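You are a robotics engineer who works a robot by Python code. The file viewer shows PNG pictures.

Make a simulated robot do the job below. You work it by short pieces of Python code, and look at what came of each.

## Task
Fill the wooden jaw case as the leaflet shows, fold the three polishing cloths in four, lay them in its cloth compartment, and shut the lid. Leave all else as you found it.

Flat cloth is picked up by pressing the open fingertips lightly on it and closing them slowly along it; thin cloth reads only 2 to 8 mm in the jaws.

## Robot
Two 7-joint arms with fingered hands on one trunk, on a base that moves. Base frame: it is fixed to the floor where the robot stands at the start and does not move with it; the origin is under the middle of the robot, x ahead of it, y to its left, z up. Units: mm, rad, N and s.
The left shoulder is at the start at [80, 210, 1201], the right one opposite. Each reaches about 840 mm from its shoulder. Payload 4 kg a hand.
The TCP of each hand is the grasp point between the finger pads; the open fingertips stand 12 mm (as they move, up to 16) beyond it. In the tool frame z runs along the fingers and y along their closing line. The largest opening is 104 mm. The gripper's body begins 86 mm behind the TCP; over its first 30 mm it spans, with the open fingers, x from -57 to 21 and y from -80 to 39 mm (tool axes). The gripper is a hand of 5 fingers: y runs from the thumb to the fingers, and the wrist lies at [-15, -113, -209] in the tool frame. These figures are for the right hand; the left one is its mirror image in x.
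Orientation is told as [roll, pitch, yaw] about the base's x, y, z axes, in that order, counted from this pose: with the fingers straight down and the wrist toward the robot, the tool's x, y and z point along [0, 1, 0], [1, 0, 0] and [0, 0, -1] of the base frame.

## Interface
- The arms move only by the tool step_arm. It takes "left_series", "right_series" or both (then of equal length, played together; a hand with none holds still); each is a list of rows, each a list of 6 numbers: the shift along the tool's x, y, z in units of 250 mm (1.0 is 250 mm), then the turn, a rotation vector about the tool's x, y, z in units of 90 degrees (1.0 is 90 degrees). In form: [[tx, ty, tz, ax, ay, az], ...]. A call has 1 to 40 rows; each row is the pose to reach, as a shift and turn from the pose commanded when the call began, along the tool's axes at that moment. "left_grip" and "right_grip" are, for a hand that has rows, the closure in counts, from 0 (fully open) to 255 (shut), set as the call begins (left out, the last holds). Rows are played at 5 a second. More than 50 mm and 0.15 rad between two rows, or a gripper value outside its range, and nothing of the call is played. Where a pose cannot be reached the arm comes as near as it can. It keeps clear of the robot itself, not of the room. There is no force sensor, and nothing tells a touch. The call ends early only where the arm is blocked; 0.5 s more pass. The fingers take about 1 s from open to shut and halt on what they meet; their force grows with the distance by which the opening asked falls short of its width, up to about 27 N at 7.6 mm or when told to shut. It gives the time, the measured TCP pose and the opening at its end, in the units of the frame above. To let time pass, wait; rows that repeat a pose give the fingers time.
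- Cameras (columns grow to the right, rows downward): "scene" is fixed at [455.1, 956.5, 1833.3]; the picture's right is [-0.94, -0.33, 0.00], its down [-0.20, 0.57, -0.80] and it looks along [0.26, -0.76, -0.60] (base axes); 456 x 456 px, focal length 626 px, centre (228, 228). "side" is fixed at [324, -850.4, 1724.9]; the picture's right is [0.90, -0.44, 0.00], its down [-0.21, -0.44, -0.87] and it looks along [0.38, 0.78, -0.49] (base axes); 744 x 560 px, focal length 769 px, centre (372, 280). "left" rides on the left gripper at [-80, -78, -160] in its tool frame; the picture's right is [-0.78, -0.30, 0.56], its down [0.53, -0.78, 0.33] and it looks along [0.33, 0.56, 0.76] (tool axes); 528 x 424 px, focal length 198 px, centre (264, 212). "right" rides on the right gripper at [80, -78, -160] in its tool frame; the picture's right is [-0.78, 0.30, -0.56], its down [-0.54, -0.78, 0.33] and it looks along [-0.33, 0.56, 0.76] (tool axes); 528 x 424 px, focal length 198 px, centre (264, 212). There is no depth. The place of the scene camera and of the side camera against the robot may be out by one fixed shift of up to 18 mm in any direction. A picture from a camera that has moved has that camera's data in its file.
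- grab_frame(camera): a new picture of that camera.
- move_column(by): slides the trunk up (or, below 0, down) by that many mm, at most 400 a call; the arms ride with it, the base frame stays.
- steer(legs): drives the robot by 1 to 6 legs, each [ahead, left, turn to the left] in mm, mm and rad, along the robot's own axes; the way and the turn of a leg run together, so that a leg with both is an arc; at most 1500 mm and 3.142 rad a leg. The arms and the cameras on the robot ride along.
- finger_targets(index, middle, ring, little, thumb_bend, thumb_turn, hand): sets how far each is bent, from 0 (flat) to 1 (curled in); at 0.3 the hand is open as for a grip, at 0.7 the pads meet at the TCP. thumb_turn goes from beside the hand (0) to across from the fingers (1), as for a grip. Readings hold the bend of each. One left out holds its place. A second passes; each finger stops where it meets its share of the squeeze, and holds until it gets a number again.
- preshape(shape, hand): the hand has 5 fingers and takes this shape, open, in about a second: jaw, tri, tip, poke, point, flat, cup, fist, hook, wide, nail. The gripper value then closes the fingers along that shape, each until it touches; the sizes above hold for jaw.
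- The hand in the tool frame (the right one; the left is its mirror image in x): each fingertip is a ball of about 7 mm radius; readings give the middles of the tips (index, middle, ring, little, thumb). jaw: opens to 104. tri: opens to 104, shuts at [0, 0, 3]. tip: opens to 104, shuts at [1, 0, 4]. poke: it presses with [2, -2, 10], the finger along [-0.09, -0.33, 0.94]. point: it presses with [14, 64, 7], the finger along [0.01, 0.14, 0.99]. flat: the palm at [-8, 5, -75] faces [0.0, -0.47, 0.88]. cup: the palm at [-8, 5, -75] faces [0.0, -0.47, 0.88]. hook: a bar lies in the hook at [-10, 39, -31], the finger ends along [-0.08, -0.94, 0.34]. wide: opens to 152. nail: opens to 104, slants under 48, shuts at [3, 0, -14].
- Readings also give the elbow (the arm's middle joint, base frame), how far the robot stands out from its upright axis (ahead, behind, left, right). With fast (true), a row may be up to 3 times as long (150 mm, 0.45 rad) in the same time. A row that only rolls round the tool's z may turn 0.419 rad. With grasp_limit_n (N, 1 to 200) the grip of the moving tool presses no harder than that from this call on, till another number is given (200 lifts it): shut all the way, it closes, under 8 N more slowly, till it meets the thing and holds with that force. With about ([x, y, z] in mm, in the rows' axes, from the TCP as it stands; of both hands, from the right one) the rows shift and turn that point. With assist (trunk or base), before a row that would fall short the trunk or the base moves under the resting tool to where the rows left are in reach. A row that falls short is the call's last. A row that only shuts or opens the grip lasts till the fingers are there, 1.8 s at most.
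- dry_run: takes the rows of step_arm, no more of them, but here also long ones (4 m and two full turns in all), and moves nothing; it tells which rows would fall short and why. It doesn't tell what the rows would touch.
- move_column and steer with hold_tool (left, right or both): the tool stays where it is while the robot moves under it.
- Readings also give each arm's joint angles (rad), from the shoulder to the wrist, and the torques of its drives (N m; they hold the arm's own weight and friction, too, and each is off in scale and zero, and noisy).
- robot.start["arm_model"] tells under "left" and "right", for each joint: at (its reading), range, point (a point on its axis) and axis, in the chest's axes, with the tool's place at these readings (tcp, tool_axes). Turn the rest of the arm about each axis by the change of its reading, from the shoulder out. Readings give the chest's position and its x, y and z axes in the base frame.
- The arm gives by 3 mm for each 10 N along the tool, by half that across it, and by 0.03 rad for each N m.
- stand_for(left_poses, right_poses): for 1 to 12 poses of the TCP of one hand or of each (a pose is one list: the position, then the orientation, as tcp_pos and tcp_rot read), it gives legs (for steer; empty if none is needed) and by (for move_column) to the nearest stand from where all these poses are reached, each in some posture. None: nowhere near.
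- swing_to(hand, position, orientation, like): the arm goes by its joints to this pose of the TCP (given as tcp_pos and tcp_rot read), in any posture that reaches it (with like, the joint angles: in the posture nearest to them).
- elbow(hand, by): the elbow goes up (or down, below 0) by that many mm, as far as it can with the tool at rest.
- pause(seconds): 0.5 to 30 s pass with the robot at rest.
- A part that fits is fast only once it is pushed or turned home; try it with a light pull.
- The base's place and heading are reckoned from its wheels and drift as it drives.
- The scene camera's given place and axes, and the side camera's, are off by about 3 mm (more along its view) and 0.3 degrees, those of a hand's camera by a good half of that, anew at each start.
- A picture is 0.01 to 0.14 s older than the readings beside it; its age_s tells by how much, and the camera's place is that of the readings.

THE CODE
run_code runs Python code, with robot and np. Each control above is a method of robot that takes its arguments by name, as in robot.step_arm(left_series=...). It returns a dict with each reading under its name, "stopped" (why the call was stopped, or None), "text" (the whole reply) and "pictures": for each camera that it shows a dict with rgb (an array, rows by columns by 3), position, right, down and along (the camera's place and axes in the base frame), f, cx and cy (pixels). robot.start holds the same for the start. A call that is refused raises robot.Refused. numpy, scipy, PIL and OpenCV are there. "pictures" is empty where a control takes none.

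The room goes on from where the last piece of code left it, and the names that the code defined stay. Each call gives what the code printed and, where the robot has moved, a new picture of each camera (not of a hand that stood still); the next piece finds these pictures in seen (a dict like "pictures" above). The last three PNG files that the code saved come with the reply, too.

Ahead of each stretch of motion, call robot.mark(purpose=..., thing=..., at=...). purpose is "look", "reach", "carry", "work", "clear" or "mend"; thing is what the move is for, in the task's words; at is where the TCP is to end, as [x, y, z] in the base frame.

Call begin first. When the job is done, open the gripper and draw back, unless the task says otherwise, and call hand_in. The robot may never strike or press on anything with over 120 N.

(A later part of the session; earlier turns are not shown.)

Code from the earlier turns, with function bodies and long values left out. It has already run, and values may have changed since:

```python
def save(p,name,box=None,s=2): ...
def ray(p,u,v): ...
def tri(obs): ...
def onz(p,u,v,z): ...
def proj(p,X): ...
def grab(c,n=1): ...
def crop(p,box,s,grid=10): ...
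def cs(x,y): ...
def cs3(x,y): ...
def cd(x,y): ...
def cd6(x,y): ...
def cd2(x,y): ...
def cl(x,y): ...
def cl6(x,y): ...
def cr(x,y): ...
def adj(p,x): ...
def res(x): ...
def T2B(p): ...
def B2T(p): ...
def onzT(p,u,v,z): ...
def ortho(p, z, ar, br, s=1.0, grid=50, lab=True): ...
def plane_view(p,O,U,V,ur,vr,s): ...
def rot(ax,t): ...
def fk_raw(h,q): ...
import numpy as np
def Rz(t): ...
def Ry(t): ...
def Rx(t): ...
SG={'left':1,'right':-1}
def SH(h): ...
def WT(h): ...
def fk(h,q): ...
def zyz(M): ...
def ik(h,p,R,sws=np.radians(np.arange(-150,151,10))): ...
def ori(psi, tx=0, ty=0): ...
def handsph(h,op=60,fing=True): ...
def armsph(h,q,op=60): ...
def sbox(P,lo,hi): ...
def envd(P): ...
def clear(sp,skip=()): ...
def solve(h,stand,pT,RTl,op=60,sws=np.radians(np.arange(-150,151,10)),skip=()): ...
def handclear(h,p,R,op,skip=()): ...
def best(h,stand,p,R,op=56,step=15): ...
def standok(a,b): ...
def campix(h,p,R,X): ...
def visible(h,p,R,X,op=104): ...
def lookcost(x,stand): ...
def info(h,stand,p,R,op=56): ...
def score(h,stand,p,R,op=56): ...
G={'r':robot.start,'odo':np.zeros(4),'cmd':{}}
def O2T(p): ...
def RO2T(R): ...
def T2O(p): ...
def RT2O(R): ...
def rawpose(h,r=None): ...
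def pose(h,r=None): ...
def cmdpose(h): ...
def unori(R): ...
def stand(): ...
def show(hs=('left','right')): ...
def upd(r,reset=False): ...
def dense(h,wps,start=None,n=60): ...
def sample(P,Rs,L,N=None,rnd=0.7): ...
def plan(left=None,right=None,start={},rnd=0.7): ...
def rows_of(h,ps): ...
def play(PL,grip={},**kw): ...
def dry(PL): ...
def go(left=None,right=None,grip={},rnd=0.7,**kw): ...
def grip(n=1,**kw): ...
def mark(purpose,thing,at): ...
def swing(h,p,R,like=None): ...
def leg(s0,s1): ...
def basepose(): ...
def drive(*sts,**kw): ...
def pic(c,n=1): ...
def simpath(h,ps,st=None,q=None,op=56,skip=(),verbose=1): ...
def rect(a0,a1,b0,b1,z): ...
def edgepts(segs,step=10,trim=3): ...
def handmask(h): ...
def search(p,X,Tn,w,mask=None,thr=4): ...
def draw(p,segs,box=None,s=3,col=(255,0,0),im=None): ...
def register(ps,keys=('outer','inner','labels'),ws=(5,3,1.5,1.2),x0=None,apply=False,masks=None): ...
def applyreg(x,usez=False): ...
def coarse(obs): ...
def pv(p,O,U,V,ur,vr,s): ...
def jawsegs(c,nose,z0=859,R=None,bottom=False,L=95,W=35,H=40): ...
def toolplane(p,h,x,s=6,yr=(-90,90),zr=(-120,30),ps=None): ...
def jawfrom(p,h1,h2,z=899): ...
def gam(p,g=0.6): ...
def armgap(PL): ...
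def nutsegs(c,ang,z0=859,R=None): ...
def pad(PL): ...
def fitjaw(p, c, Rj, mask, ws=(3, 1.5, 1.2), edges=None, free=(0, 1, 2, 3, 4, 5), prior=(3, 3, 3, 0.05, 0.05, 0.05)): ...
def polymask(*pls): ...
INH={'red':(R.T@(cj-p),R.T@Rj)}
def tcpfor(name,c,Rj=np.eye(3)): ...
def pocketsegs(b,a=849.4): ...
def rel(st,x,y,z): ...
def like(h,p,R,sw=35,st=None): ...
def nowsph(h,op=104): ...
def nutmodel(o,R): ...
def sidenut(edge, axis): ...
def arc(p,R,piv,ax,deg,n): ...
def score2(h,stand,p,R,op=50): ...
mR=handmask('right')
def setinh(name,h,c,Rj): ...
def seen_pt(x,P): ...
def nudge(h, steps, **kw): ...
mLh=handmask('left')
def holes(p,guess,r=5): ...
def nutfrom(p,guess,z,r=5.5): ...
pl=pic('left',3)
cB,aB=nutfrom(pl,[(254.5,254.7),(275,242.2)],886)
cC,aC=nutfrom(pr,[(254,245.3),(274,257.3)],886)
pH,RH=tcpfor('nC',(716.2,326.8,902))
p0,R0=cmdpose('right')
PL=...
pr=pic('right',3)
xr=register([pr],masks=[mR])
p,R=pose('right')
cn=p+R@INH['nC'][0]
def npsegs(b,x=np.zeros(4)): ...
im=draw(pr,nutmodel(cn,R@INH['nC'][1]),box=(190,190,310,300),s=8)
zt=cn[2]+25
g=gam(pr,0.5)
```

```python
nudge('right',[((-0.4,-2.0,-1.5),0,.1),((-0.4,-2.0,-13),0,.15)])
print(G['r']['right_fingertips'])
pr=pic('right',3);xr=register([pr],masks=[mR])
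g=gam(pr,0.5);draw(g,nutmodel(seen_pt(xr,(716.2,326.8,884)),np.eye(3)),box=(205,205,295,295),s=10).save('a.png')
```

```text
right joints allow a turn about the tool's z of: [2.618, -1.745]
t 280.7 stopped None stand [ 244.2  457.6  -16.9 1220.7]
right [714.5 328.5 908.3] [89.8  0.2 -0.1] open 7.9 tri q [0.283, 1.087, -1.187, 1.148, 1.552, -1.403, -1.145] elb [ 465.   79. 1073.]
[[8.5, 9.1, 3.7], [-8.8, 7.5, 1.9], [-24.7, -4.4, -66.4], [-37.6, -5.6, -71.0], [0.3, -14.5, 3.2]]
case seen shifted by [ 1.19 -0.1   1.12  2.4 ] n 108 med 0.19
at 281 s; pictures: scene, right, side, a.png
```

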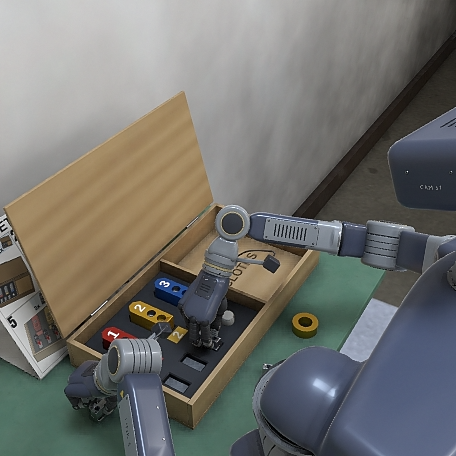

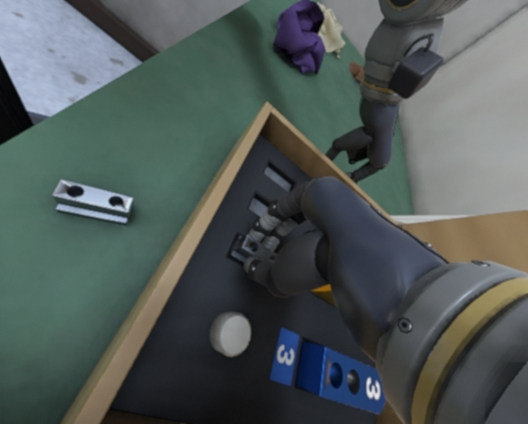

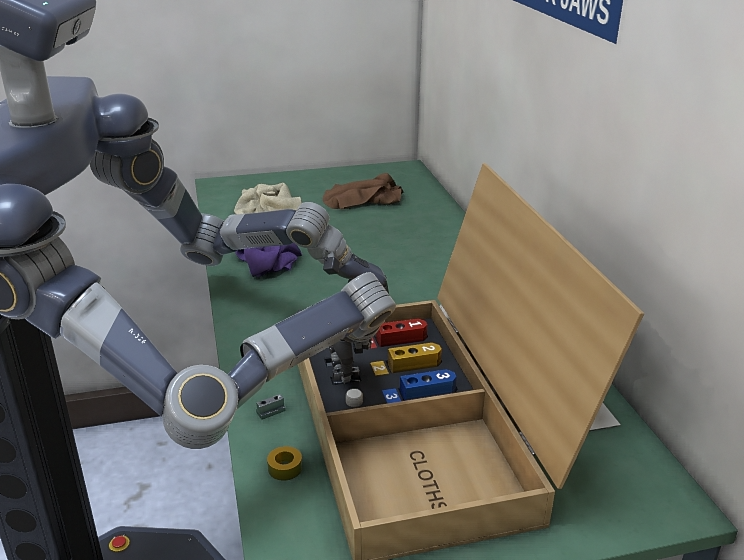

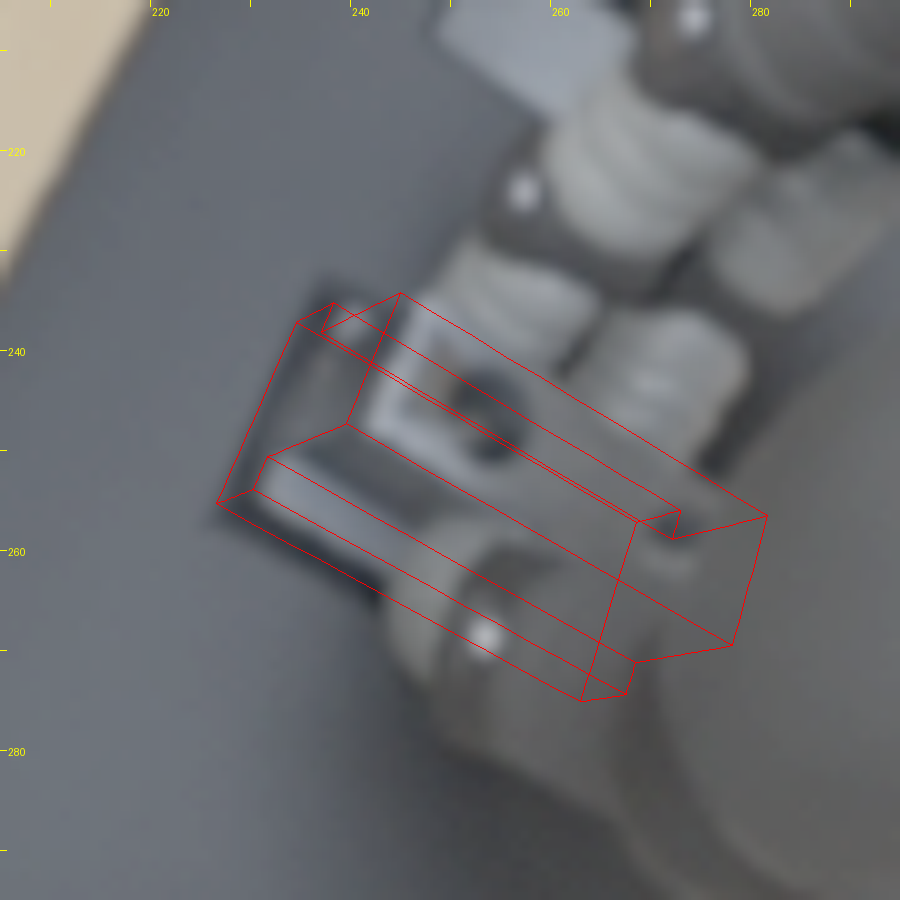

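```python
nudge('right',[((-0.3,0,-3),0,.1)])
grip(right=185,n=2)
print(G['r']['right_fingertips'])
pr=pic('right',3);xr=register([pr],masks=[mR])
g=gam(pr,0.5);draw(g,nutmodel(seen_pt(xr,(716.2,326.8,881)),np.eye(3)),box=(205,205,295,295),s=10).save('a.png')
crop(g,(205,205,295,295),10,10).save('b.png')
```

```text
right joints allow a turn about the tool's z of: [2.618, -1.745]
t 281.3 stopped None stand [ 242.5  457.9  -16.9 1219.2]
right [714.5 328.6 908.3] [89.7  0.3 -0.1] open 7.9 tri q [0.281, 1.087, -1.185, 1.147, 1.55, -1.401, -1.145] elb [ 467.   78. 1074.]
right joints allow a turn about the tool's z of: [2.618, -1.745]
t 283.0 stopped None stand [ 242.8  457.9  -16.9 1219. ]
right [715.9 329.4 906.1] [89.6 -0.3  0.2] open 29.9 tri q [0.281, 1.082, -1.182, 1.138, 1.557, -1.401, -1.154] elb [ 462.   79. 1076.]
[[8.1, 20.5, 1.8], [-9.1, 16.1, 1.2], [-24.7, -7.1, -58.6], [-36.0, -8.2, -64.8], [0.8, -14.8, 1.4]]
case seen shifted by [ 1.6  -0.58  0.93  2.59] n 107 med 0.2
at 283 s; pictures: scene, right, side, a.png, b.png
```

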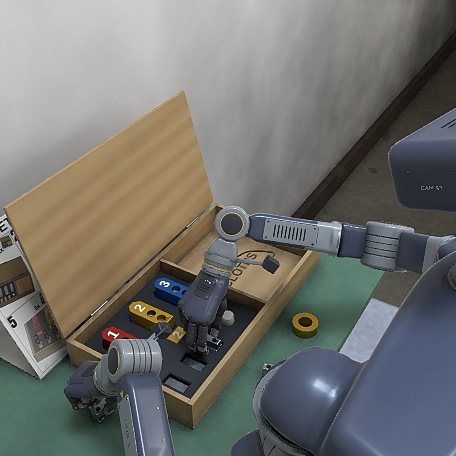

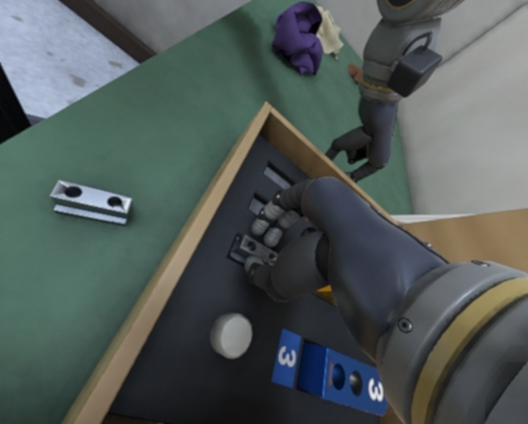

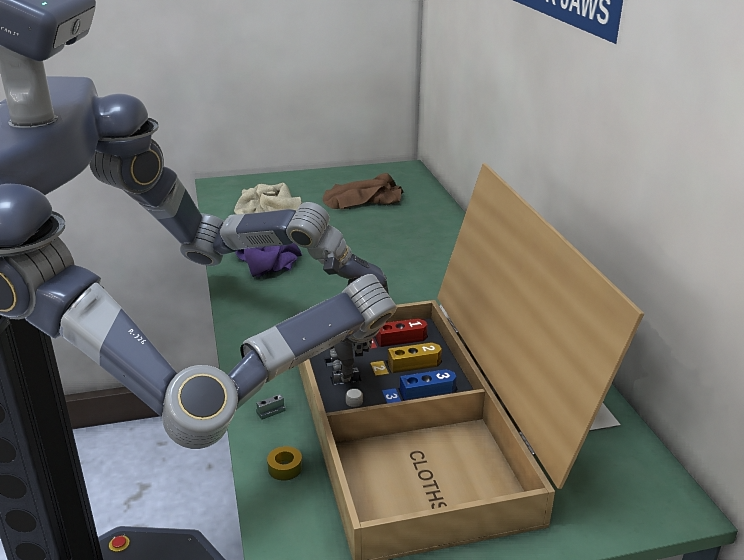

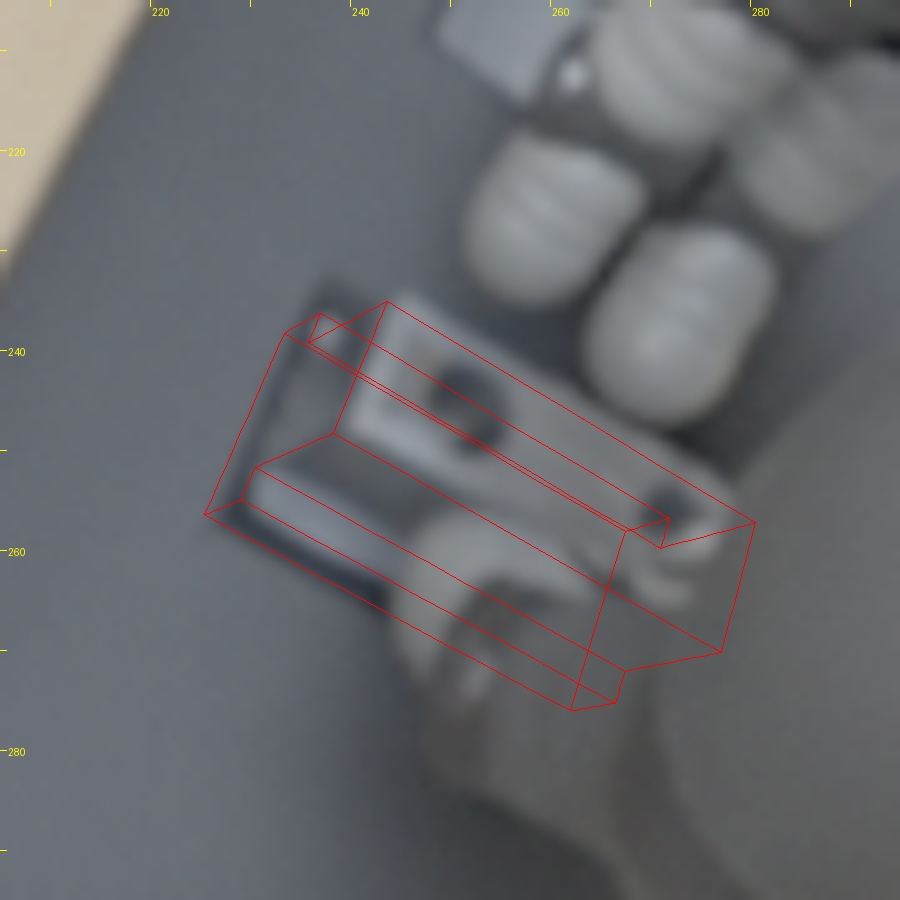

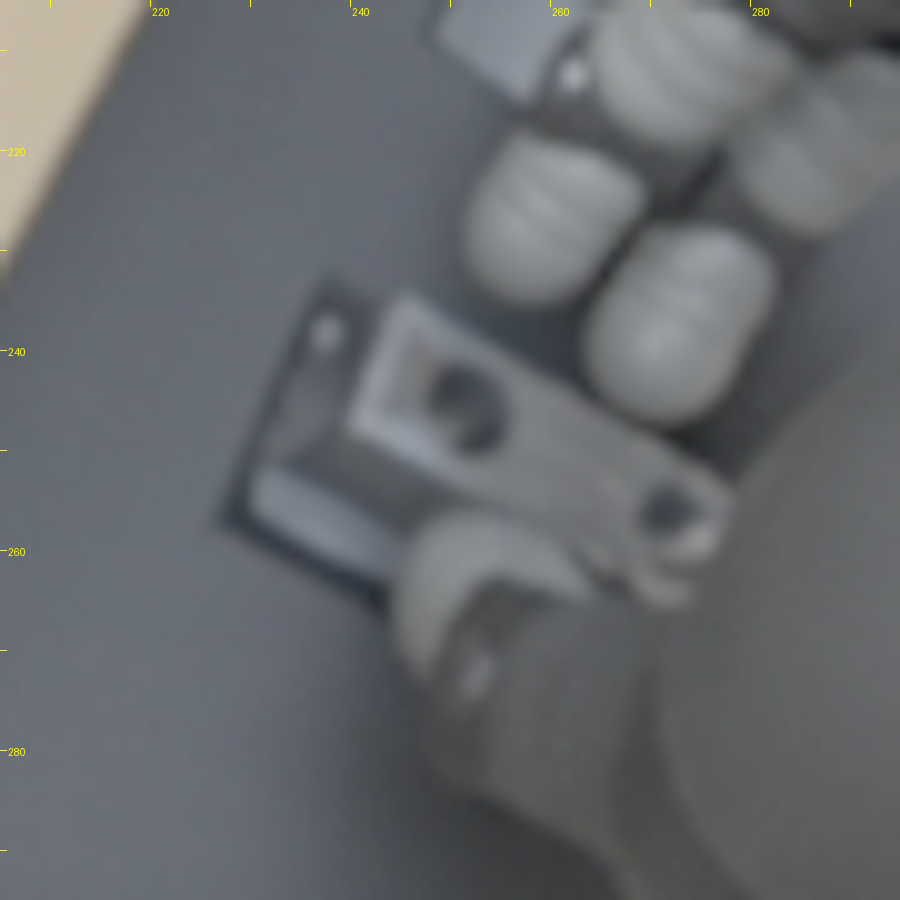

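```python
pHl,RHl=tcpfor('nB',(716.2,443.4,903));print(pHl,unori(RHl))
print(unori(cmdpose('left')[1]),score2('right',stand(),(578,309.5,880),ori(109.5)),score2('right',stand(),(578,309.5,965),ori(109.5)))
setinh('nB','left',cB-[0,0,25],Rz(np.radians(88.5)))
pHl,RHl=tcpfor('nB',(716.2,443.4,903));print(pHl,unori(RHl))
p,R=cmdpose('right');p0,R0=cmdpose('left')
PL=plan(right=[(p+[0,0,14],R,.3),(p+[-5,0,58],R,.7),((620,312,965),ori(103)),((578.5,309.5,950),ori(109.5),.8),((578.5,309.5,917),ori(109.5),.6)],
        left=[(p0+[0,0,16],R0,.25),(p0+[-3,0,85],R0,.55),((760,495,972),ori(-45),.75),(pHl+[3,5,42],Rz(.05)@RHl,.75),(pHl,RHl,.4)])
simpath('left',PL['left'],op=12);simpath('right',PL['right'],op=40);print(armgap(PL))
```

```text
[717.509 445.037 922.   ] [89.633 -0.057  0.   ]
[-1.5  0.   0. ] 57.235885365345226 39.183421822969486
inh [ 1.3 -0.1 18.5]
[714.874 443.292 921.5  ] [-90.367   0.057   0.   ]
left rows 24 clear (14.4, 'table', 0, 0) margin (0.37, 6, 5) end sw 39 [ 0.82  0.76 -1.08  1.68  1.19 -1.52 -0.73]
right rows 24 clear (4.1, 'case', 0, 0) margin (0.37, 6, 19) end sw 57 [ 0.59  0.99 -1.34  1.62  1.61 -1.59 -1.23]
[88, 88, 92, 96, 101, 106, 109, 114, 119, 123, 128, 133, 138, 136, 129, 123, 117, 111, 106, 99, 94, 92, 90, 89]
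at 283 s; pictures: none, as the robot has not moved
```

```python
mark('carry','T-nut',pHl-[0,0,14])
play(PL,{'right':160});show()
for h in SG:print(G['r'][h+'_fingertips'])
pl=pic('left',3);pr=pic('right',3)
xl=register([pl],masks=[mLh]);xr=register([pr],masks=[mR],keys=('outer','inner','labels','table'))
p,R=pose('left');cn=p+R@INH['nB'][0]
im=draw(gam(pl),nutmodel(cn,R@INH['nB'][1]),box=(220,200,330,300),s=9);draw(pl,npsegs(443.4,xl),box=(220,200,330,300),s=9,col=(0,255,0),im=im).save('a.png')
draw(pr,nutmodel((578.5,309.5,861),Rz(np.radians(19.5))),box=(188,210,288,300),s=9).save('b.png')
```

```text
left joints allow a turn about the tool's z of: [2.618, -1.92] | right joints allow a turn about the tool's z of: [2.443, -2.269]
t 288.3 stopped None stand [ 242.9  458.3  -16.9 1220.9]
left [712.9 444.1 921.2] [-90.3   0.   -0.1] open 12.2 tri q [0.888, 0.866, -1.23, 1.688, 1.285, -1.41, -0.695] elb [ 550.  778. 1023.]
right [578.3 310.1 917.3] [109.3  -0.2   0.5] open 40.3 tri q [0.579, 0.962, -1.314, 1.613, 1.581, -1.616, -1.234] elb [ 397.   36. 1045.]
[[-7.5, 9.6, 2.8], [9.3, 10.1, 2.7], [25.6, -4.9, -65.3], [37.4, -6.3, -71.0], [1.3, -14.0, 2.5]]
[[9.1, 25.8, 4.4], [-9.1, 27.4, 3.3], [-25.0, -6.9, -56.1], [-35.8, -8.3, -61.8], [0.1, -28.3, 3.4]]
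case seen shifted by [ 2.33  0.98 -0.53  6.5 ] n 228 med 0.16
case seen shifted by [ 2.77 -2.46  0.22  1.11] n 156 med 0.06
at 288 s; pictures: scene, right, left, side, a.png, b.png
```

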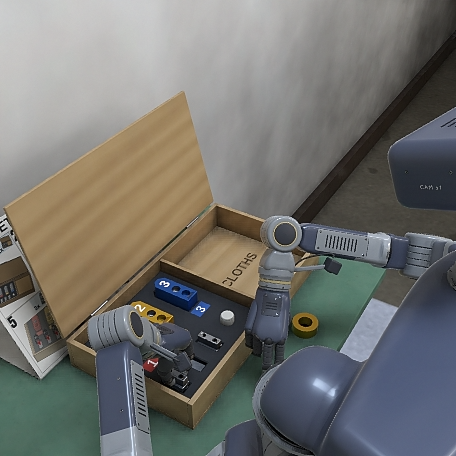

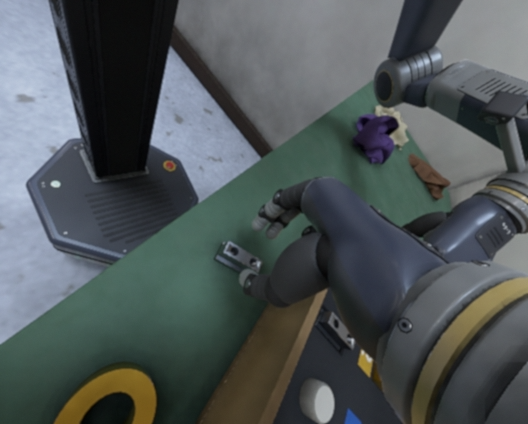

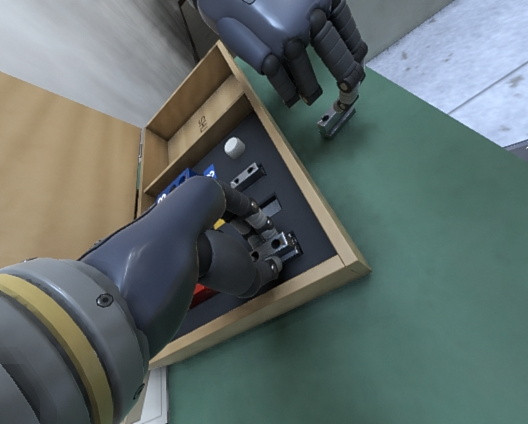

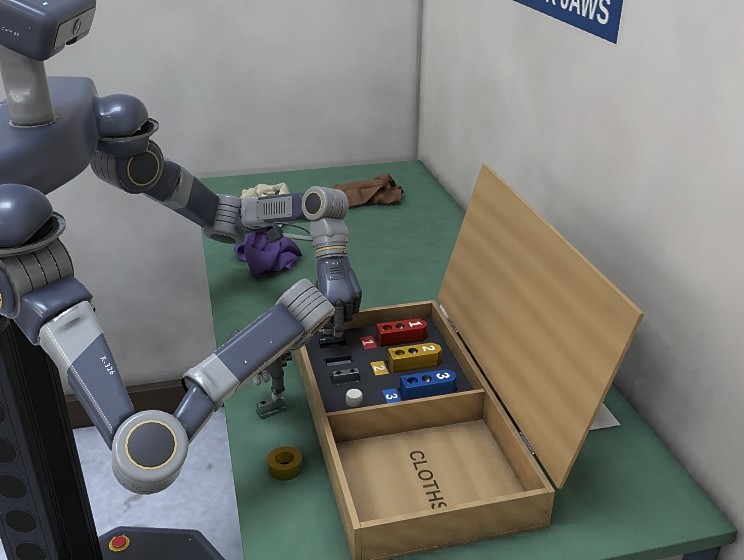

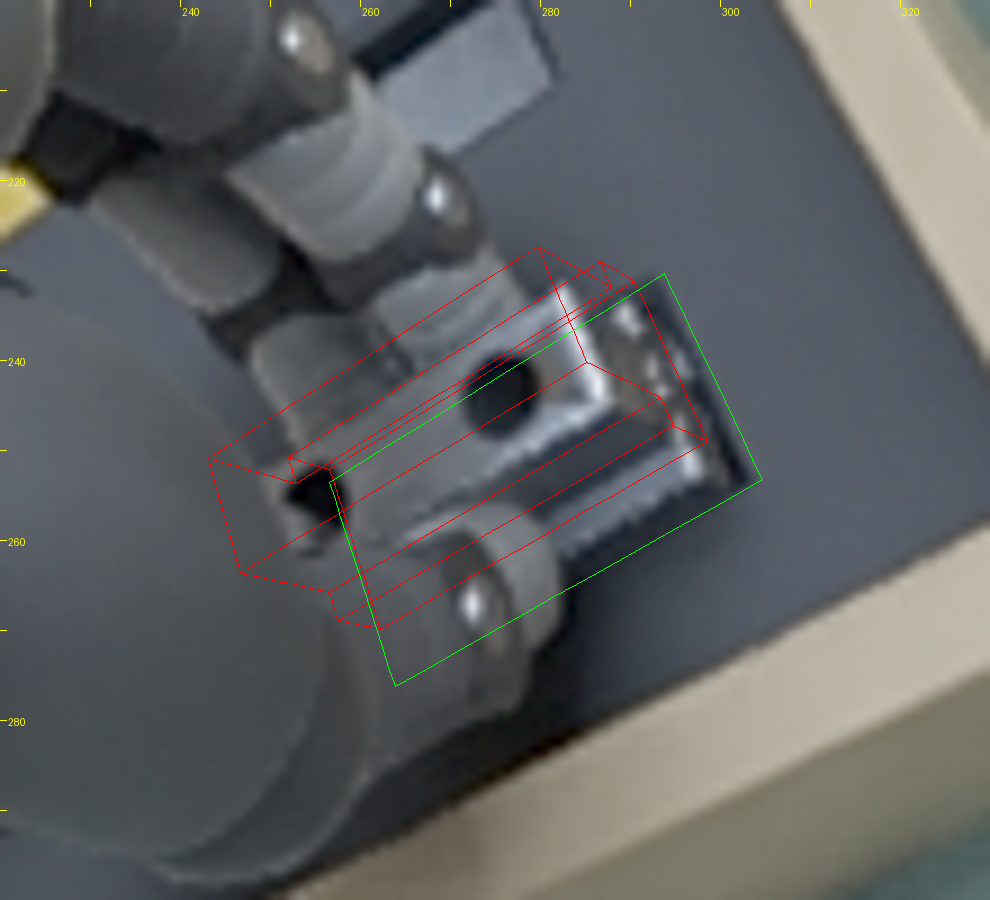

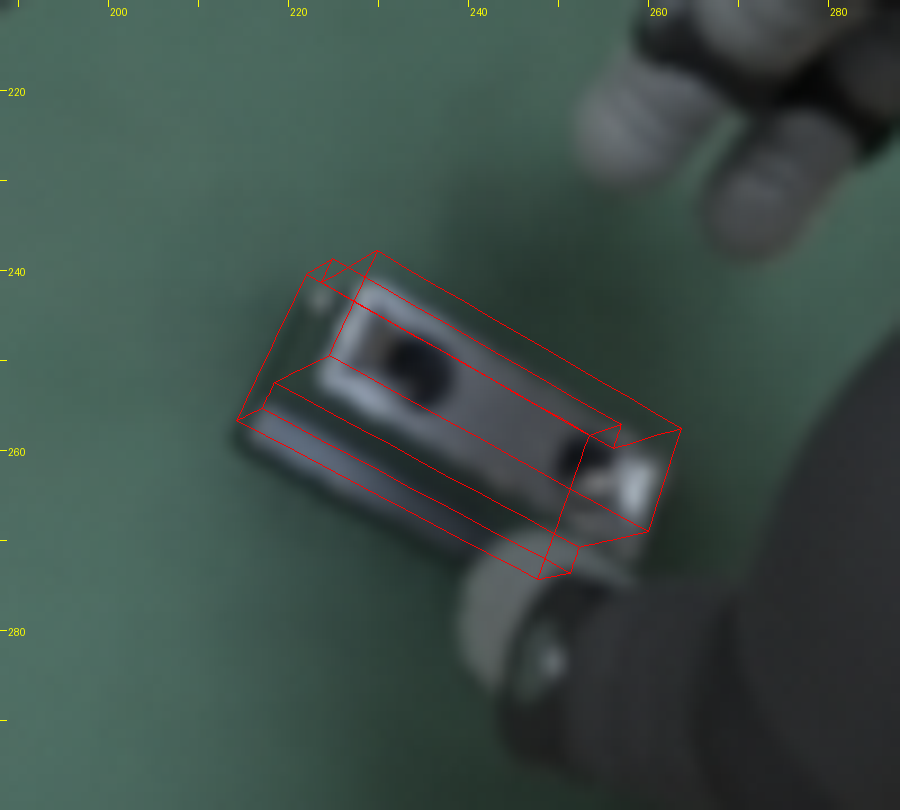

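```python
for dz in(0,-2,-4):
    c_,a_=nutfrom(pl,[(255.3,255.3),(275.5,243.7)],cn[2]+25+dz,5)
print(cn,'pocket',seen_pt(xl,(716.2,443.4,881)))
print([onzT(pl,u,v,cn[2]+23) for u,v in[(282.5,231),(288,244.5)]],onzT(pl,298,252.5,cn[2]+6))
print('A',[onzT(pr,u,v,885) for u,v in[(234.5,251.3),(253.5,262),(229,240.5),(223,252)]])
```

```text
[[255.7 255.4]
 [275.9 243.9]] centre [713.  449.1 927.7] ang -1.9 sep 23.91
[[255.7 255.4]
 [275.9 243.9]] centre [714.  448.1 925.7] ang -1.9 sep 24.31
[[255.7 255.4]
 [275.9 243.9]] centre [715.  447.2 923.7] ang -1.9 sep 24.51
[714.201 444.193 902.697] pocket [717.075 443.893 880.474]
[array([690.9, 440.8, 925.7]), array([691.1, 455.2, 925.7])] [691.2 459.7 908.7]
A [array([568.2, 302.6, 885. ]), array([591.9, 310.9, 885. ]), array([555.9, 306.2, 885. ]), array([559.9, 292.6, 885. ])]
at 288 s; pictures: none, as the robot has not moved
```

```python
G['cmd']={};p,R=cmdpose('left');R2=Rz(np.radians(2.1))@R
go(left=[(p+[2.6,-3.5,-3],R2,.12),(p+[2.6,-3.5,-15.5],R2,.15)],right=[((580,306.8,900),ori(109.3),.5),((580,306.8,880),ori(109.3),.3)])
for h in SG:print(G['r'][h+'_fingertips'])
pl=pic('left',3);xl=register([pl],masks=[mLh])
im=draw(gam(pl),npsegs(443.4,xl),box=(220,200,330,300),s=9,col=(0,255,0)).save('a.png')
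c_,a_=nutfrom(pl,[(255.3,255.3),(275.5,243.7)],pose('left')[0][2]+4,5);print(seen_pt(xl,(716.2,443.4,881)))
```

```text
left joints allow a turn about the tool's z of: [2.618, -1.92] | right joints allow a turn about the tool's z of: [4.538, -2.269]
t 289.8 stopped None stand [ 242.8  458.3  -16.9 1221. ]
left [715.2 439.8 907.5] [-88.3   0.2   0.1] open 12.9 tri q [0.892, 0.848, -1.265, 1.676, 1.248, -1.363, -0.677] elb [ 552.  779. 1016.]
right [579.3 307.6 879. ] [109.5  -0.4  -0.1] open 40.3 tri q [0.606, 0.892, -1.365, 1.564, 1.517, -1.574, -1.323] elb [ 383.   38. 1025.]
[[-7.5, 9.6, 2.8], [9.3, 10.1, 2.7], [25.6, -4.9, -65.3], [37.4, -6.3, -71.0], [1.3, -14.0, 2.5]]
[[9.1, 25.8, 4.4], [-9.1, 27.4, 3.3], [-25.0, -6.9, -56.1], [-35.8, -8.3, -61.8], [0.1, -28.3, 3.4]]
case seen shifted by [ 3.42 -0.44 -0.01  5.38] n 230 med 0.18
[[255.6 255.2]
 [275.3 244.2]] centre [718.3 441.7 911.5] ang -0.5 sep 23.6
[718.416 442.561 880.987]
at 290 s; pictures: scene, right, left, side, a.png
```

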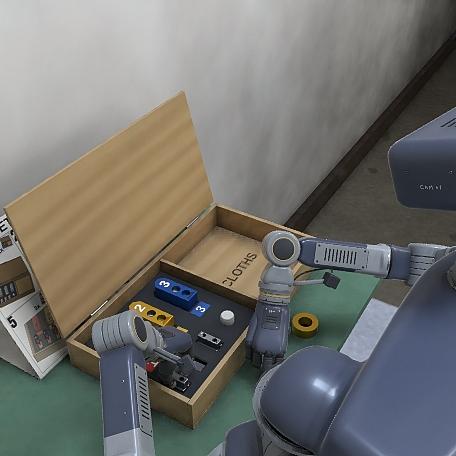

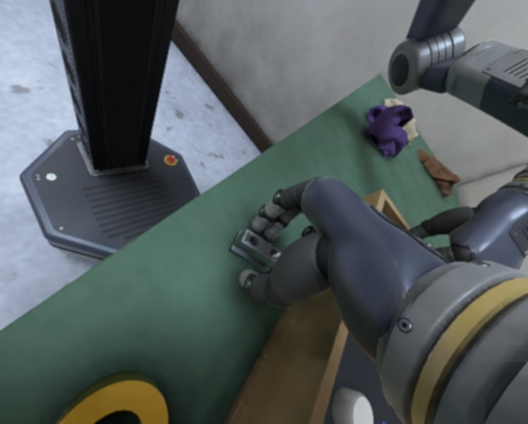

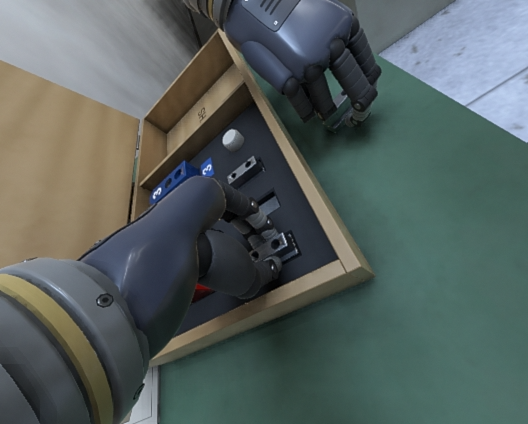

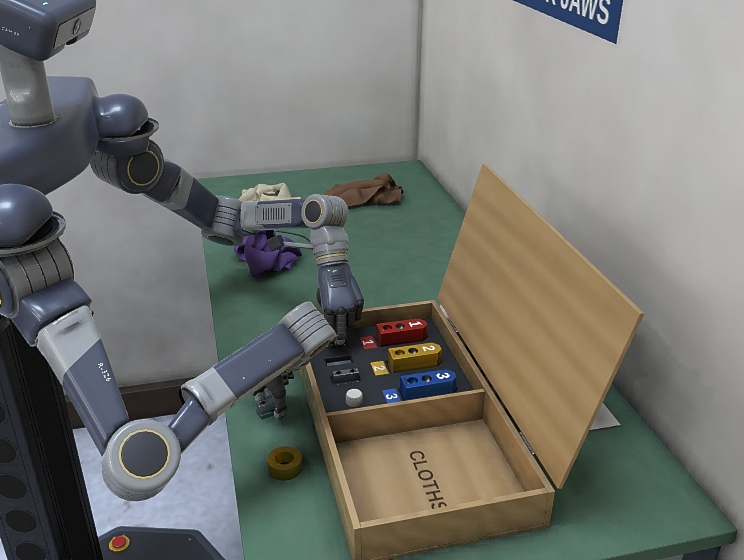

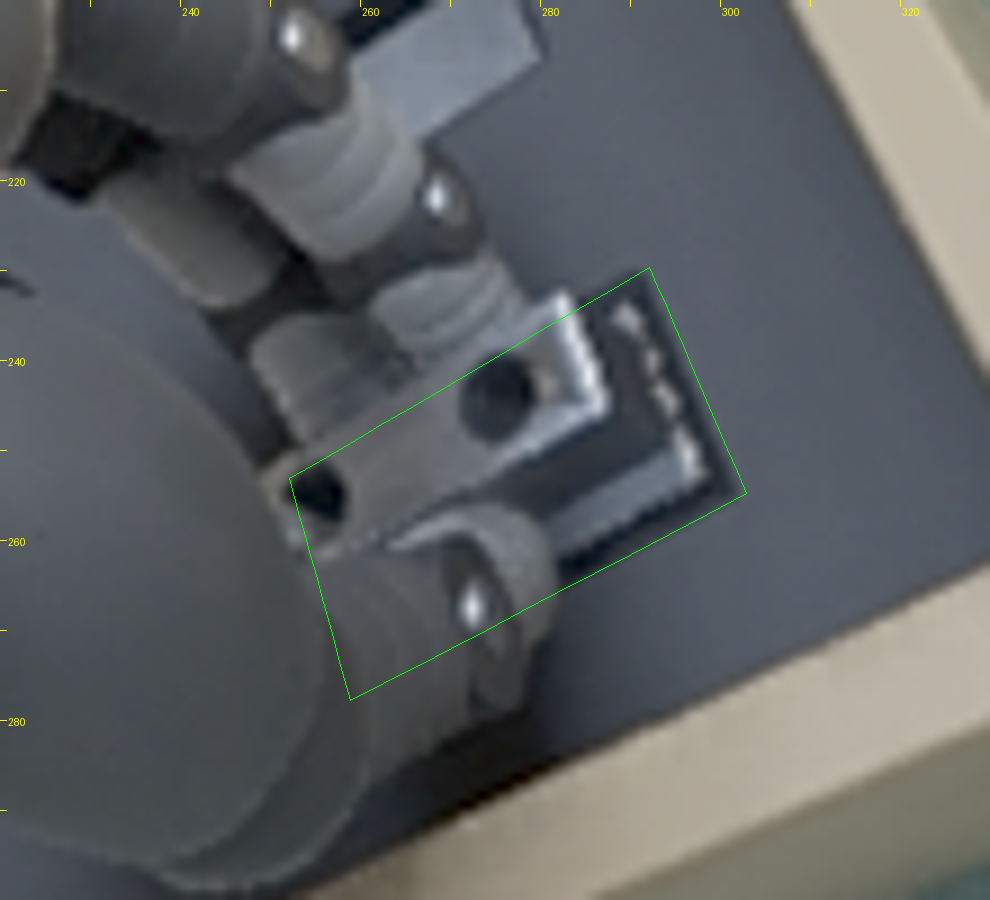

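```python
grip(left=185,right=255,n=6,grasp_limit_n=12)
for h in SG:print(G['r'][h+'_fingertips'])
pl=pic('left',3);xl=register([pl],masks=[mLh]);pr=pic('right',3)
im=draw(gam(pl),nutmodel(seen_pt(xl,(716.2,443.4,881)),np.eye(3)),box=(220,200,330,300),s=9,col=(0,255,0)).save('a.png')
crop(gam(pr),(205,205,295,295),10,10).save('b.png')
```

```text
left joints allow a turn about the tool's z of: [2.618, -1.92] | right joints allow a turn about the tool's z of: [4.538, -2.269]
t 292.5 stopped None stand [ 242.6  457.7  -16.9 1220.9]
left [714.8 440.  907.9] [-88.4  -0.1   0. ] open 25.2 tri q [0.894, 0.846, -1.264, 1.674, 1.251, -1.363, -0.682] elb [ 546.  777. 1019.]
right [579.1 307.4 878.8] [109.5  -0.1  -0.2] open 10.7 tri q [0.604, 0.894, -1.365, 1.567, 1.513, -1.574, -1.319] elb [ 386.   42. 1027.]
[[-8.2, 20.0, 3.6], [9.1, 20.5, 3.8], [25.1, -6.2, -56.5], [36.1, -8.0, -62.9], [-0.3, -19.1, 2.9]]
[[8.7, 10.1, 4.1], [-9.4, 11.0, 3.9], [-25.5, -5.1, -64.2], [-37.3, -6.4, -70.0], [0.3, -14.6, 2.4]]
case seen shifted by [4.11 0.82 0.35 7.3 ] n 229 med 0.19
at 293 s; pictures: scene, right, left, side, a.png, b.png
```

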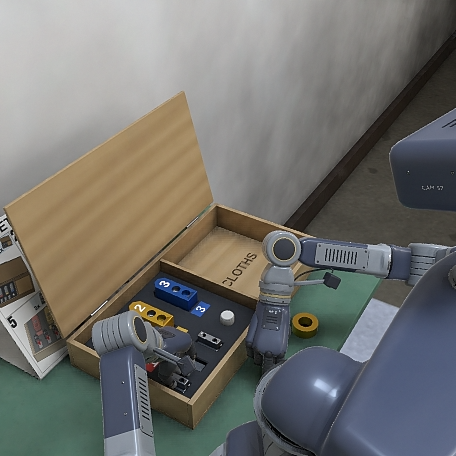

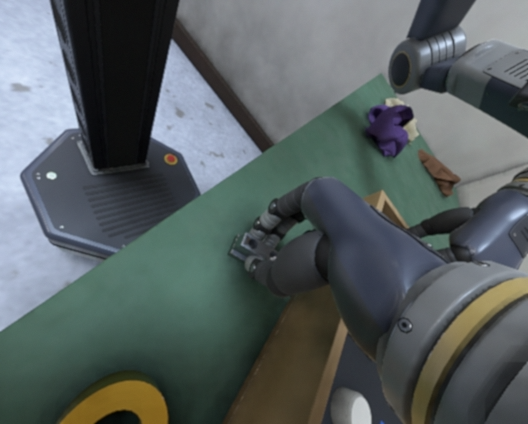

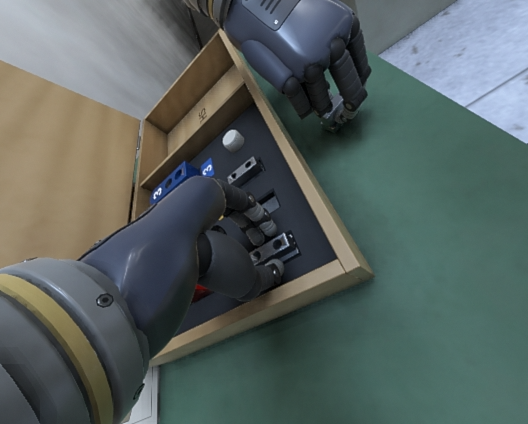

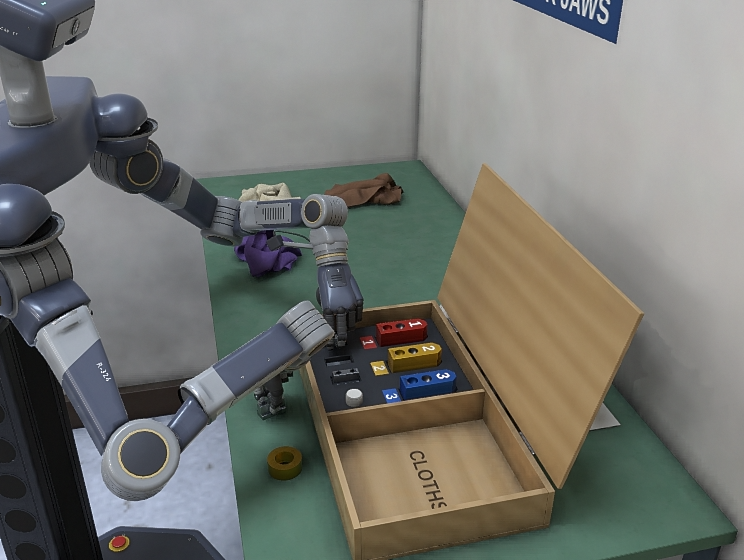

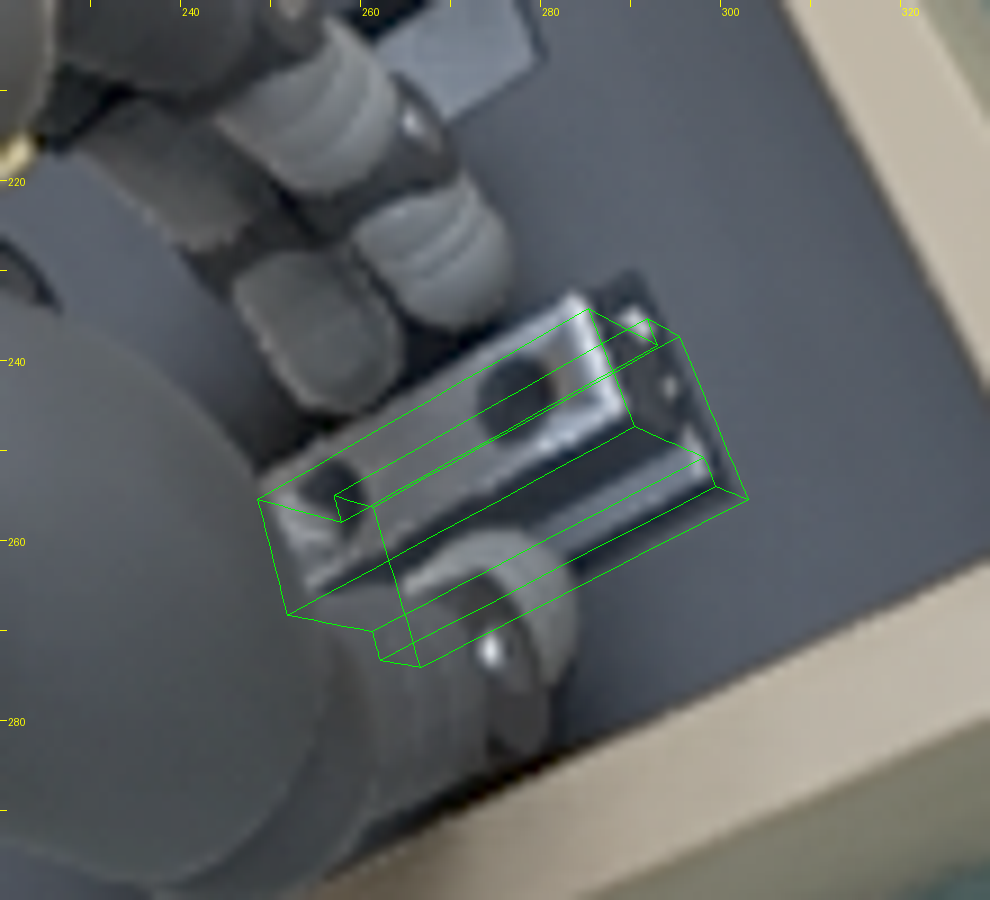

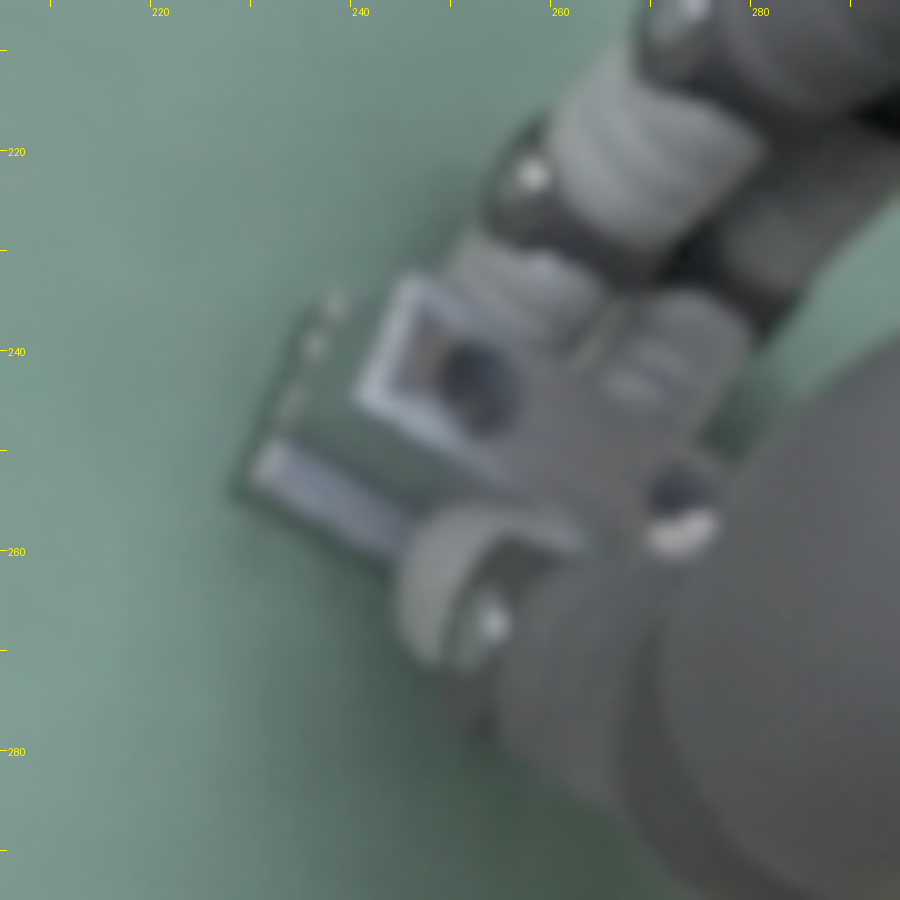

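```python
p,R=cmdpose('left');p0,R0=cmdpose('right');pH=np.array([714.8,385.6,920.]);RH=ori(90)
PL=plan(left=[(p+[0,0,14],R,.3),(p+[0,0,60],R,.7),((700,540,1030),ori(-60)),((700,620,1080),ori(-25)),((700,660,1090),ori(-5),.8)],
        right=[(p0+[0,0,16],R0,.25),(p0+[0,0,85],R0,.55),((650,345,970),ori(100),.75),(pH+[-5,-3,42],RH,.75),(pH,RH,.4)])
simpath('left',PL['left'],op=30);simpath('right',PL['right'],op=12);print(armgap(PL))
mark('carry','T-nut',pH-[0,0,14])
play(PL);show();print(G['r']['right_fingertips'])
pr=pic('right',3);xr=register([pr],masks=[mR])
draw(gam(pr),npsegs(385.1,xr),box=(205,205,295,295),s=10,col=(0,255,0)).save('a.png')
zt=pose('right')[0][2]+5.5
print([onzT(pr,u,v,zt) for u,v in[holes(pr,[(253.3,243.7)],5.5)[0],(246,232),(240.7,244.5)]],seen_pt(xr,(716.2,385.1,881)))
```

```text
left rows 18 clear (4.6, 'case', 3, 0) margin (0.19, 6, 17) end sw 54 [ 1.41  1.22 -0.94  2.23  1.13 -1.82  0.69]
right rows 18 clear (13.3, 'table', 3, 0) margin (0.32, 6, 4) end sw 54 [ 0.15  1.08 -1.12  1.15  1.49 -1.39 -1.04]
[88, 88, 88, 89, 89, 85, 84, 88, 99, 112, 126, 142, 158, 175, 192, 209, 225, 231]
left joints allow a turn about the tool's z of: [2.618, -0.873] | right joints allow a turn about the tool's z of: [4.014, -1.396]
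t 297.2 stopped None stand [ 244.1  459.8  -16.9 1218.9]
left [ 699.2  660.  1089.3] [-5.2 -0.2 -0.2] open 28.2 tri q [1.47, 1.306, -1.002, 2.236, 1.196, -1.731, 0.735] elb [ 473.  909. 1131.]
right [715.5 387.7 918.9] [90.4 -0.2 -0.4] open 8.6 tri q [0.159, 1.103, -1.168, 1.148, 1.529, -1.358, -1.049] elb [ 484.  103. 1077.]
[[7.7, 9.3, 3.8], [-9.4, 11.0, 3.9], [-24.6, -4.3, -65.2], [-37.3, -6.4, -70.0], [0.3, -14.6, 2.4]]
case seen shifted by [ 1.85 -0.95  1.46  2.62] n 73 med 0.09
[array([704. , 383.7, 924.4]), array([694.4, 391.6, 924.4]), array([694.4, 378.2, 924.4])] [717.617 383.951 882.46 ]
at 297 s; pictures: scene, right, left, side, a.png
```

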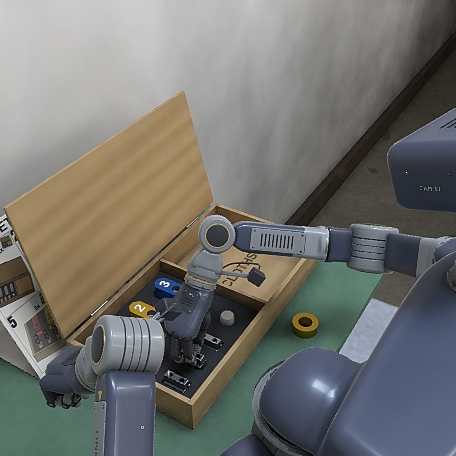

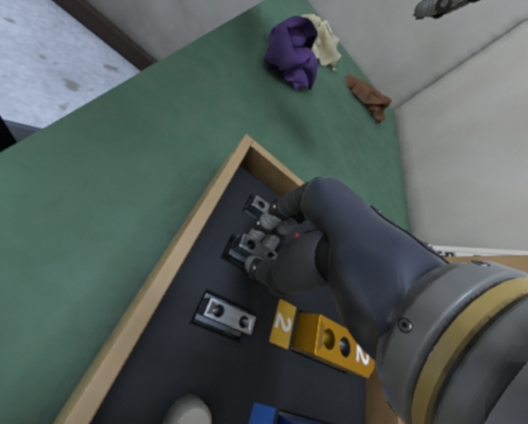

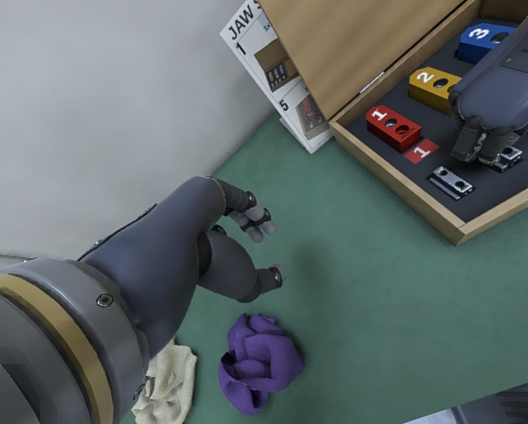

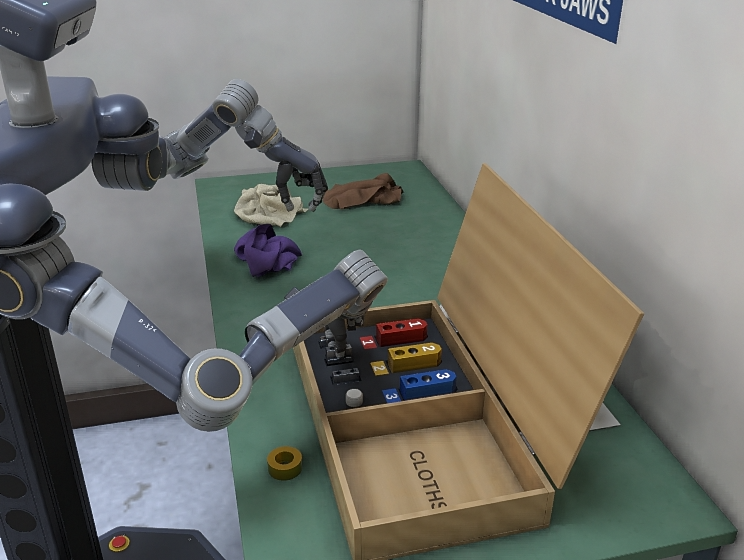

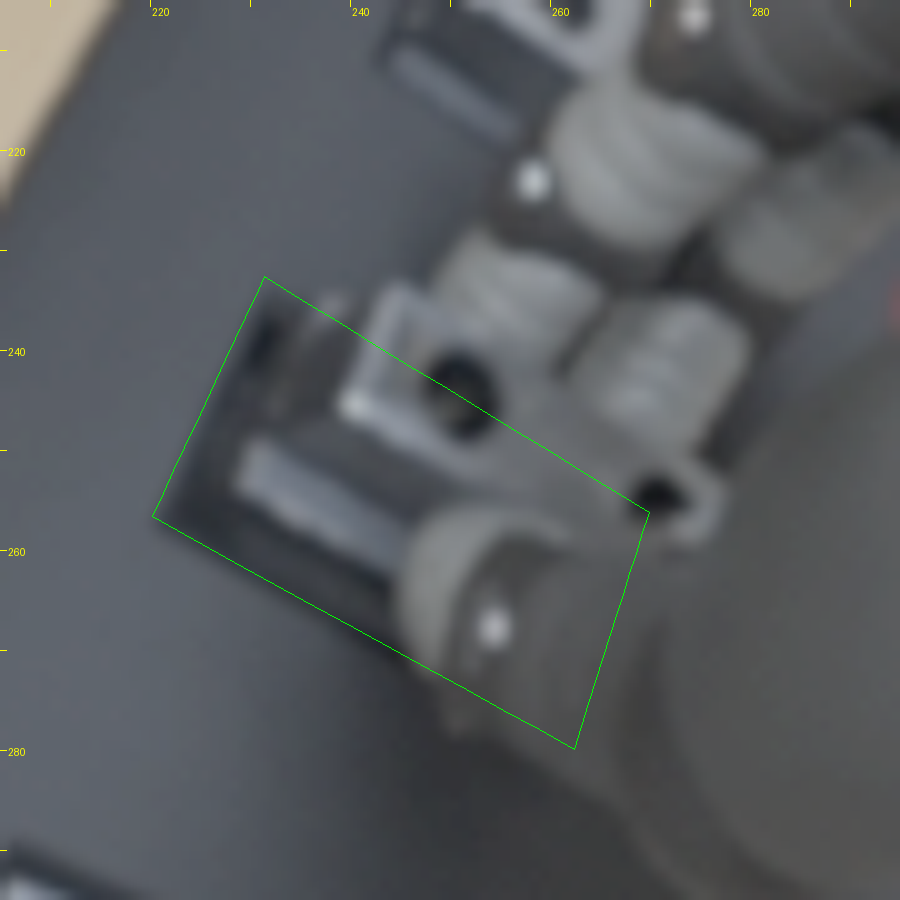

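```python
nudge('right',[((0.5,-0.8,-2),-.3,.12),((0.5,-0.8,-12),-.3,.15)])
pr=pic('right',3);xr=register([pr],masks=[mR])
draw(gam(pr),npsegs(385.1,xr),box=(205,205,295,295),s=10,col=(0,255,0)).save('a.png')
def ringfit(p,c,z,rs=(27.5,15)):
    pass
print(onzT(pic('side'),285,456,881))
```

```text
right joints allow a turn about the tool's z of: [2.618, -1.396]
t 298.3 stopped None stand [ 243.6  459.8  -16.9 1220.2]
right [716.3 386.2 909.3] [90.  -0.2 -0.2] open 8.5 tri q [0.161, 1.091, -1.19, 1.133, 1.531, -1.33, -1.061] elb [ 481.  104. 1076.]
case seen shifted by [ 0.78 -0.24  0.86  1.21] n 74 med 0.16
[583.2 166.5 881. ]
at 298 s; pictures: scene, right, side, a.png
```

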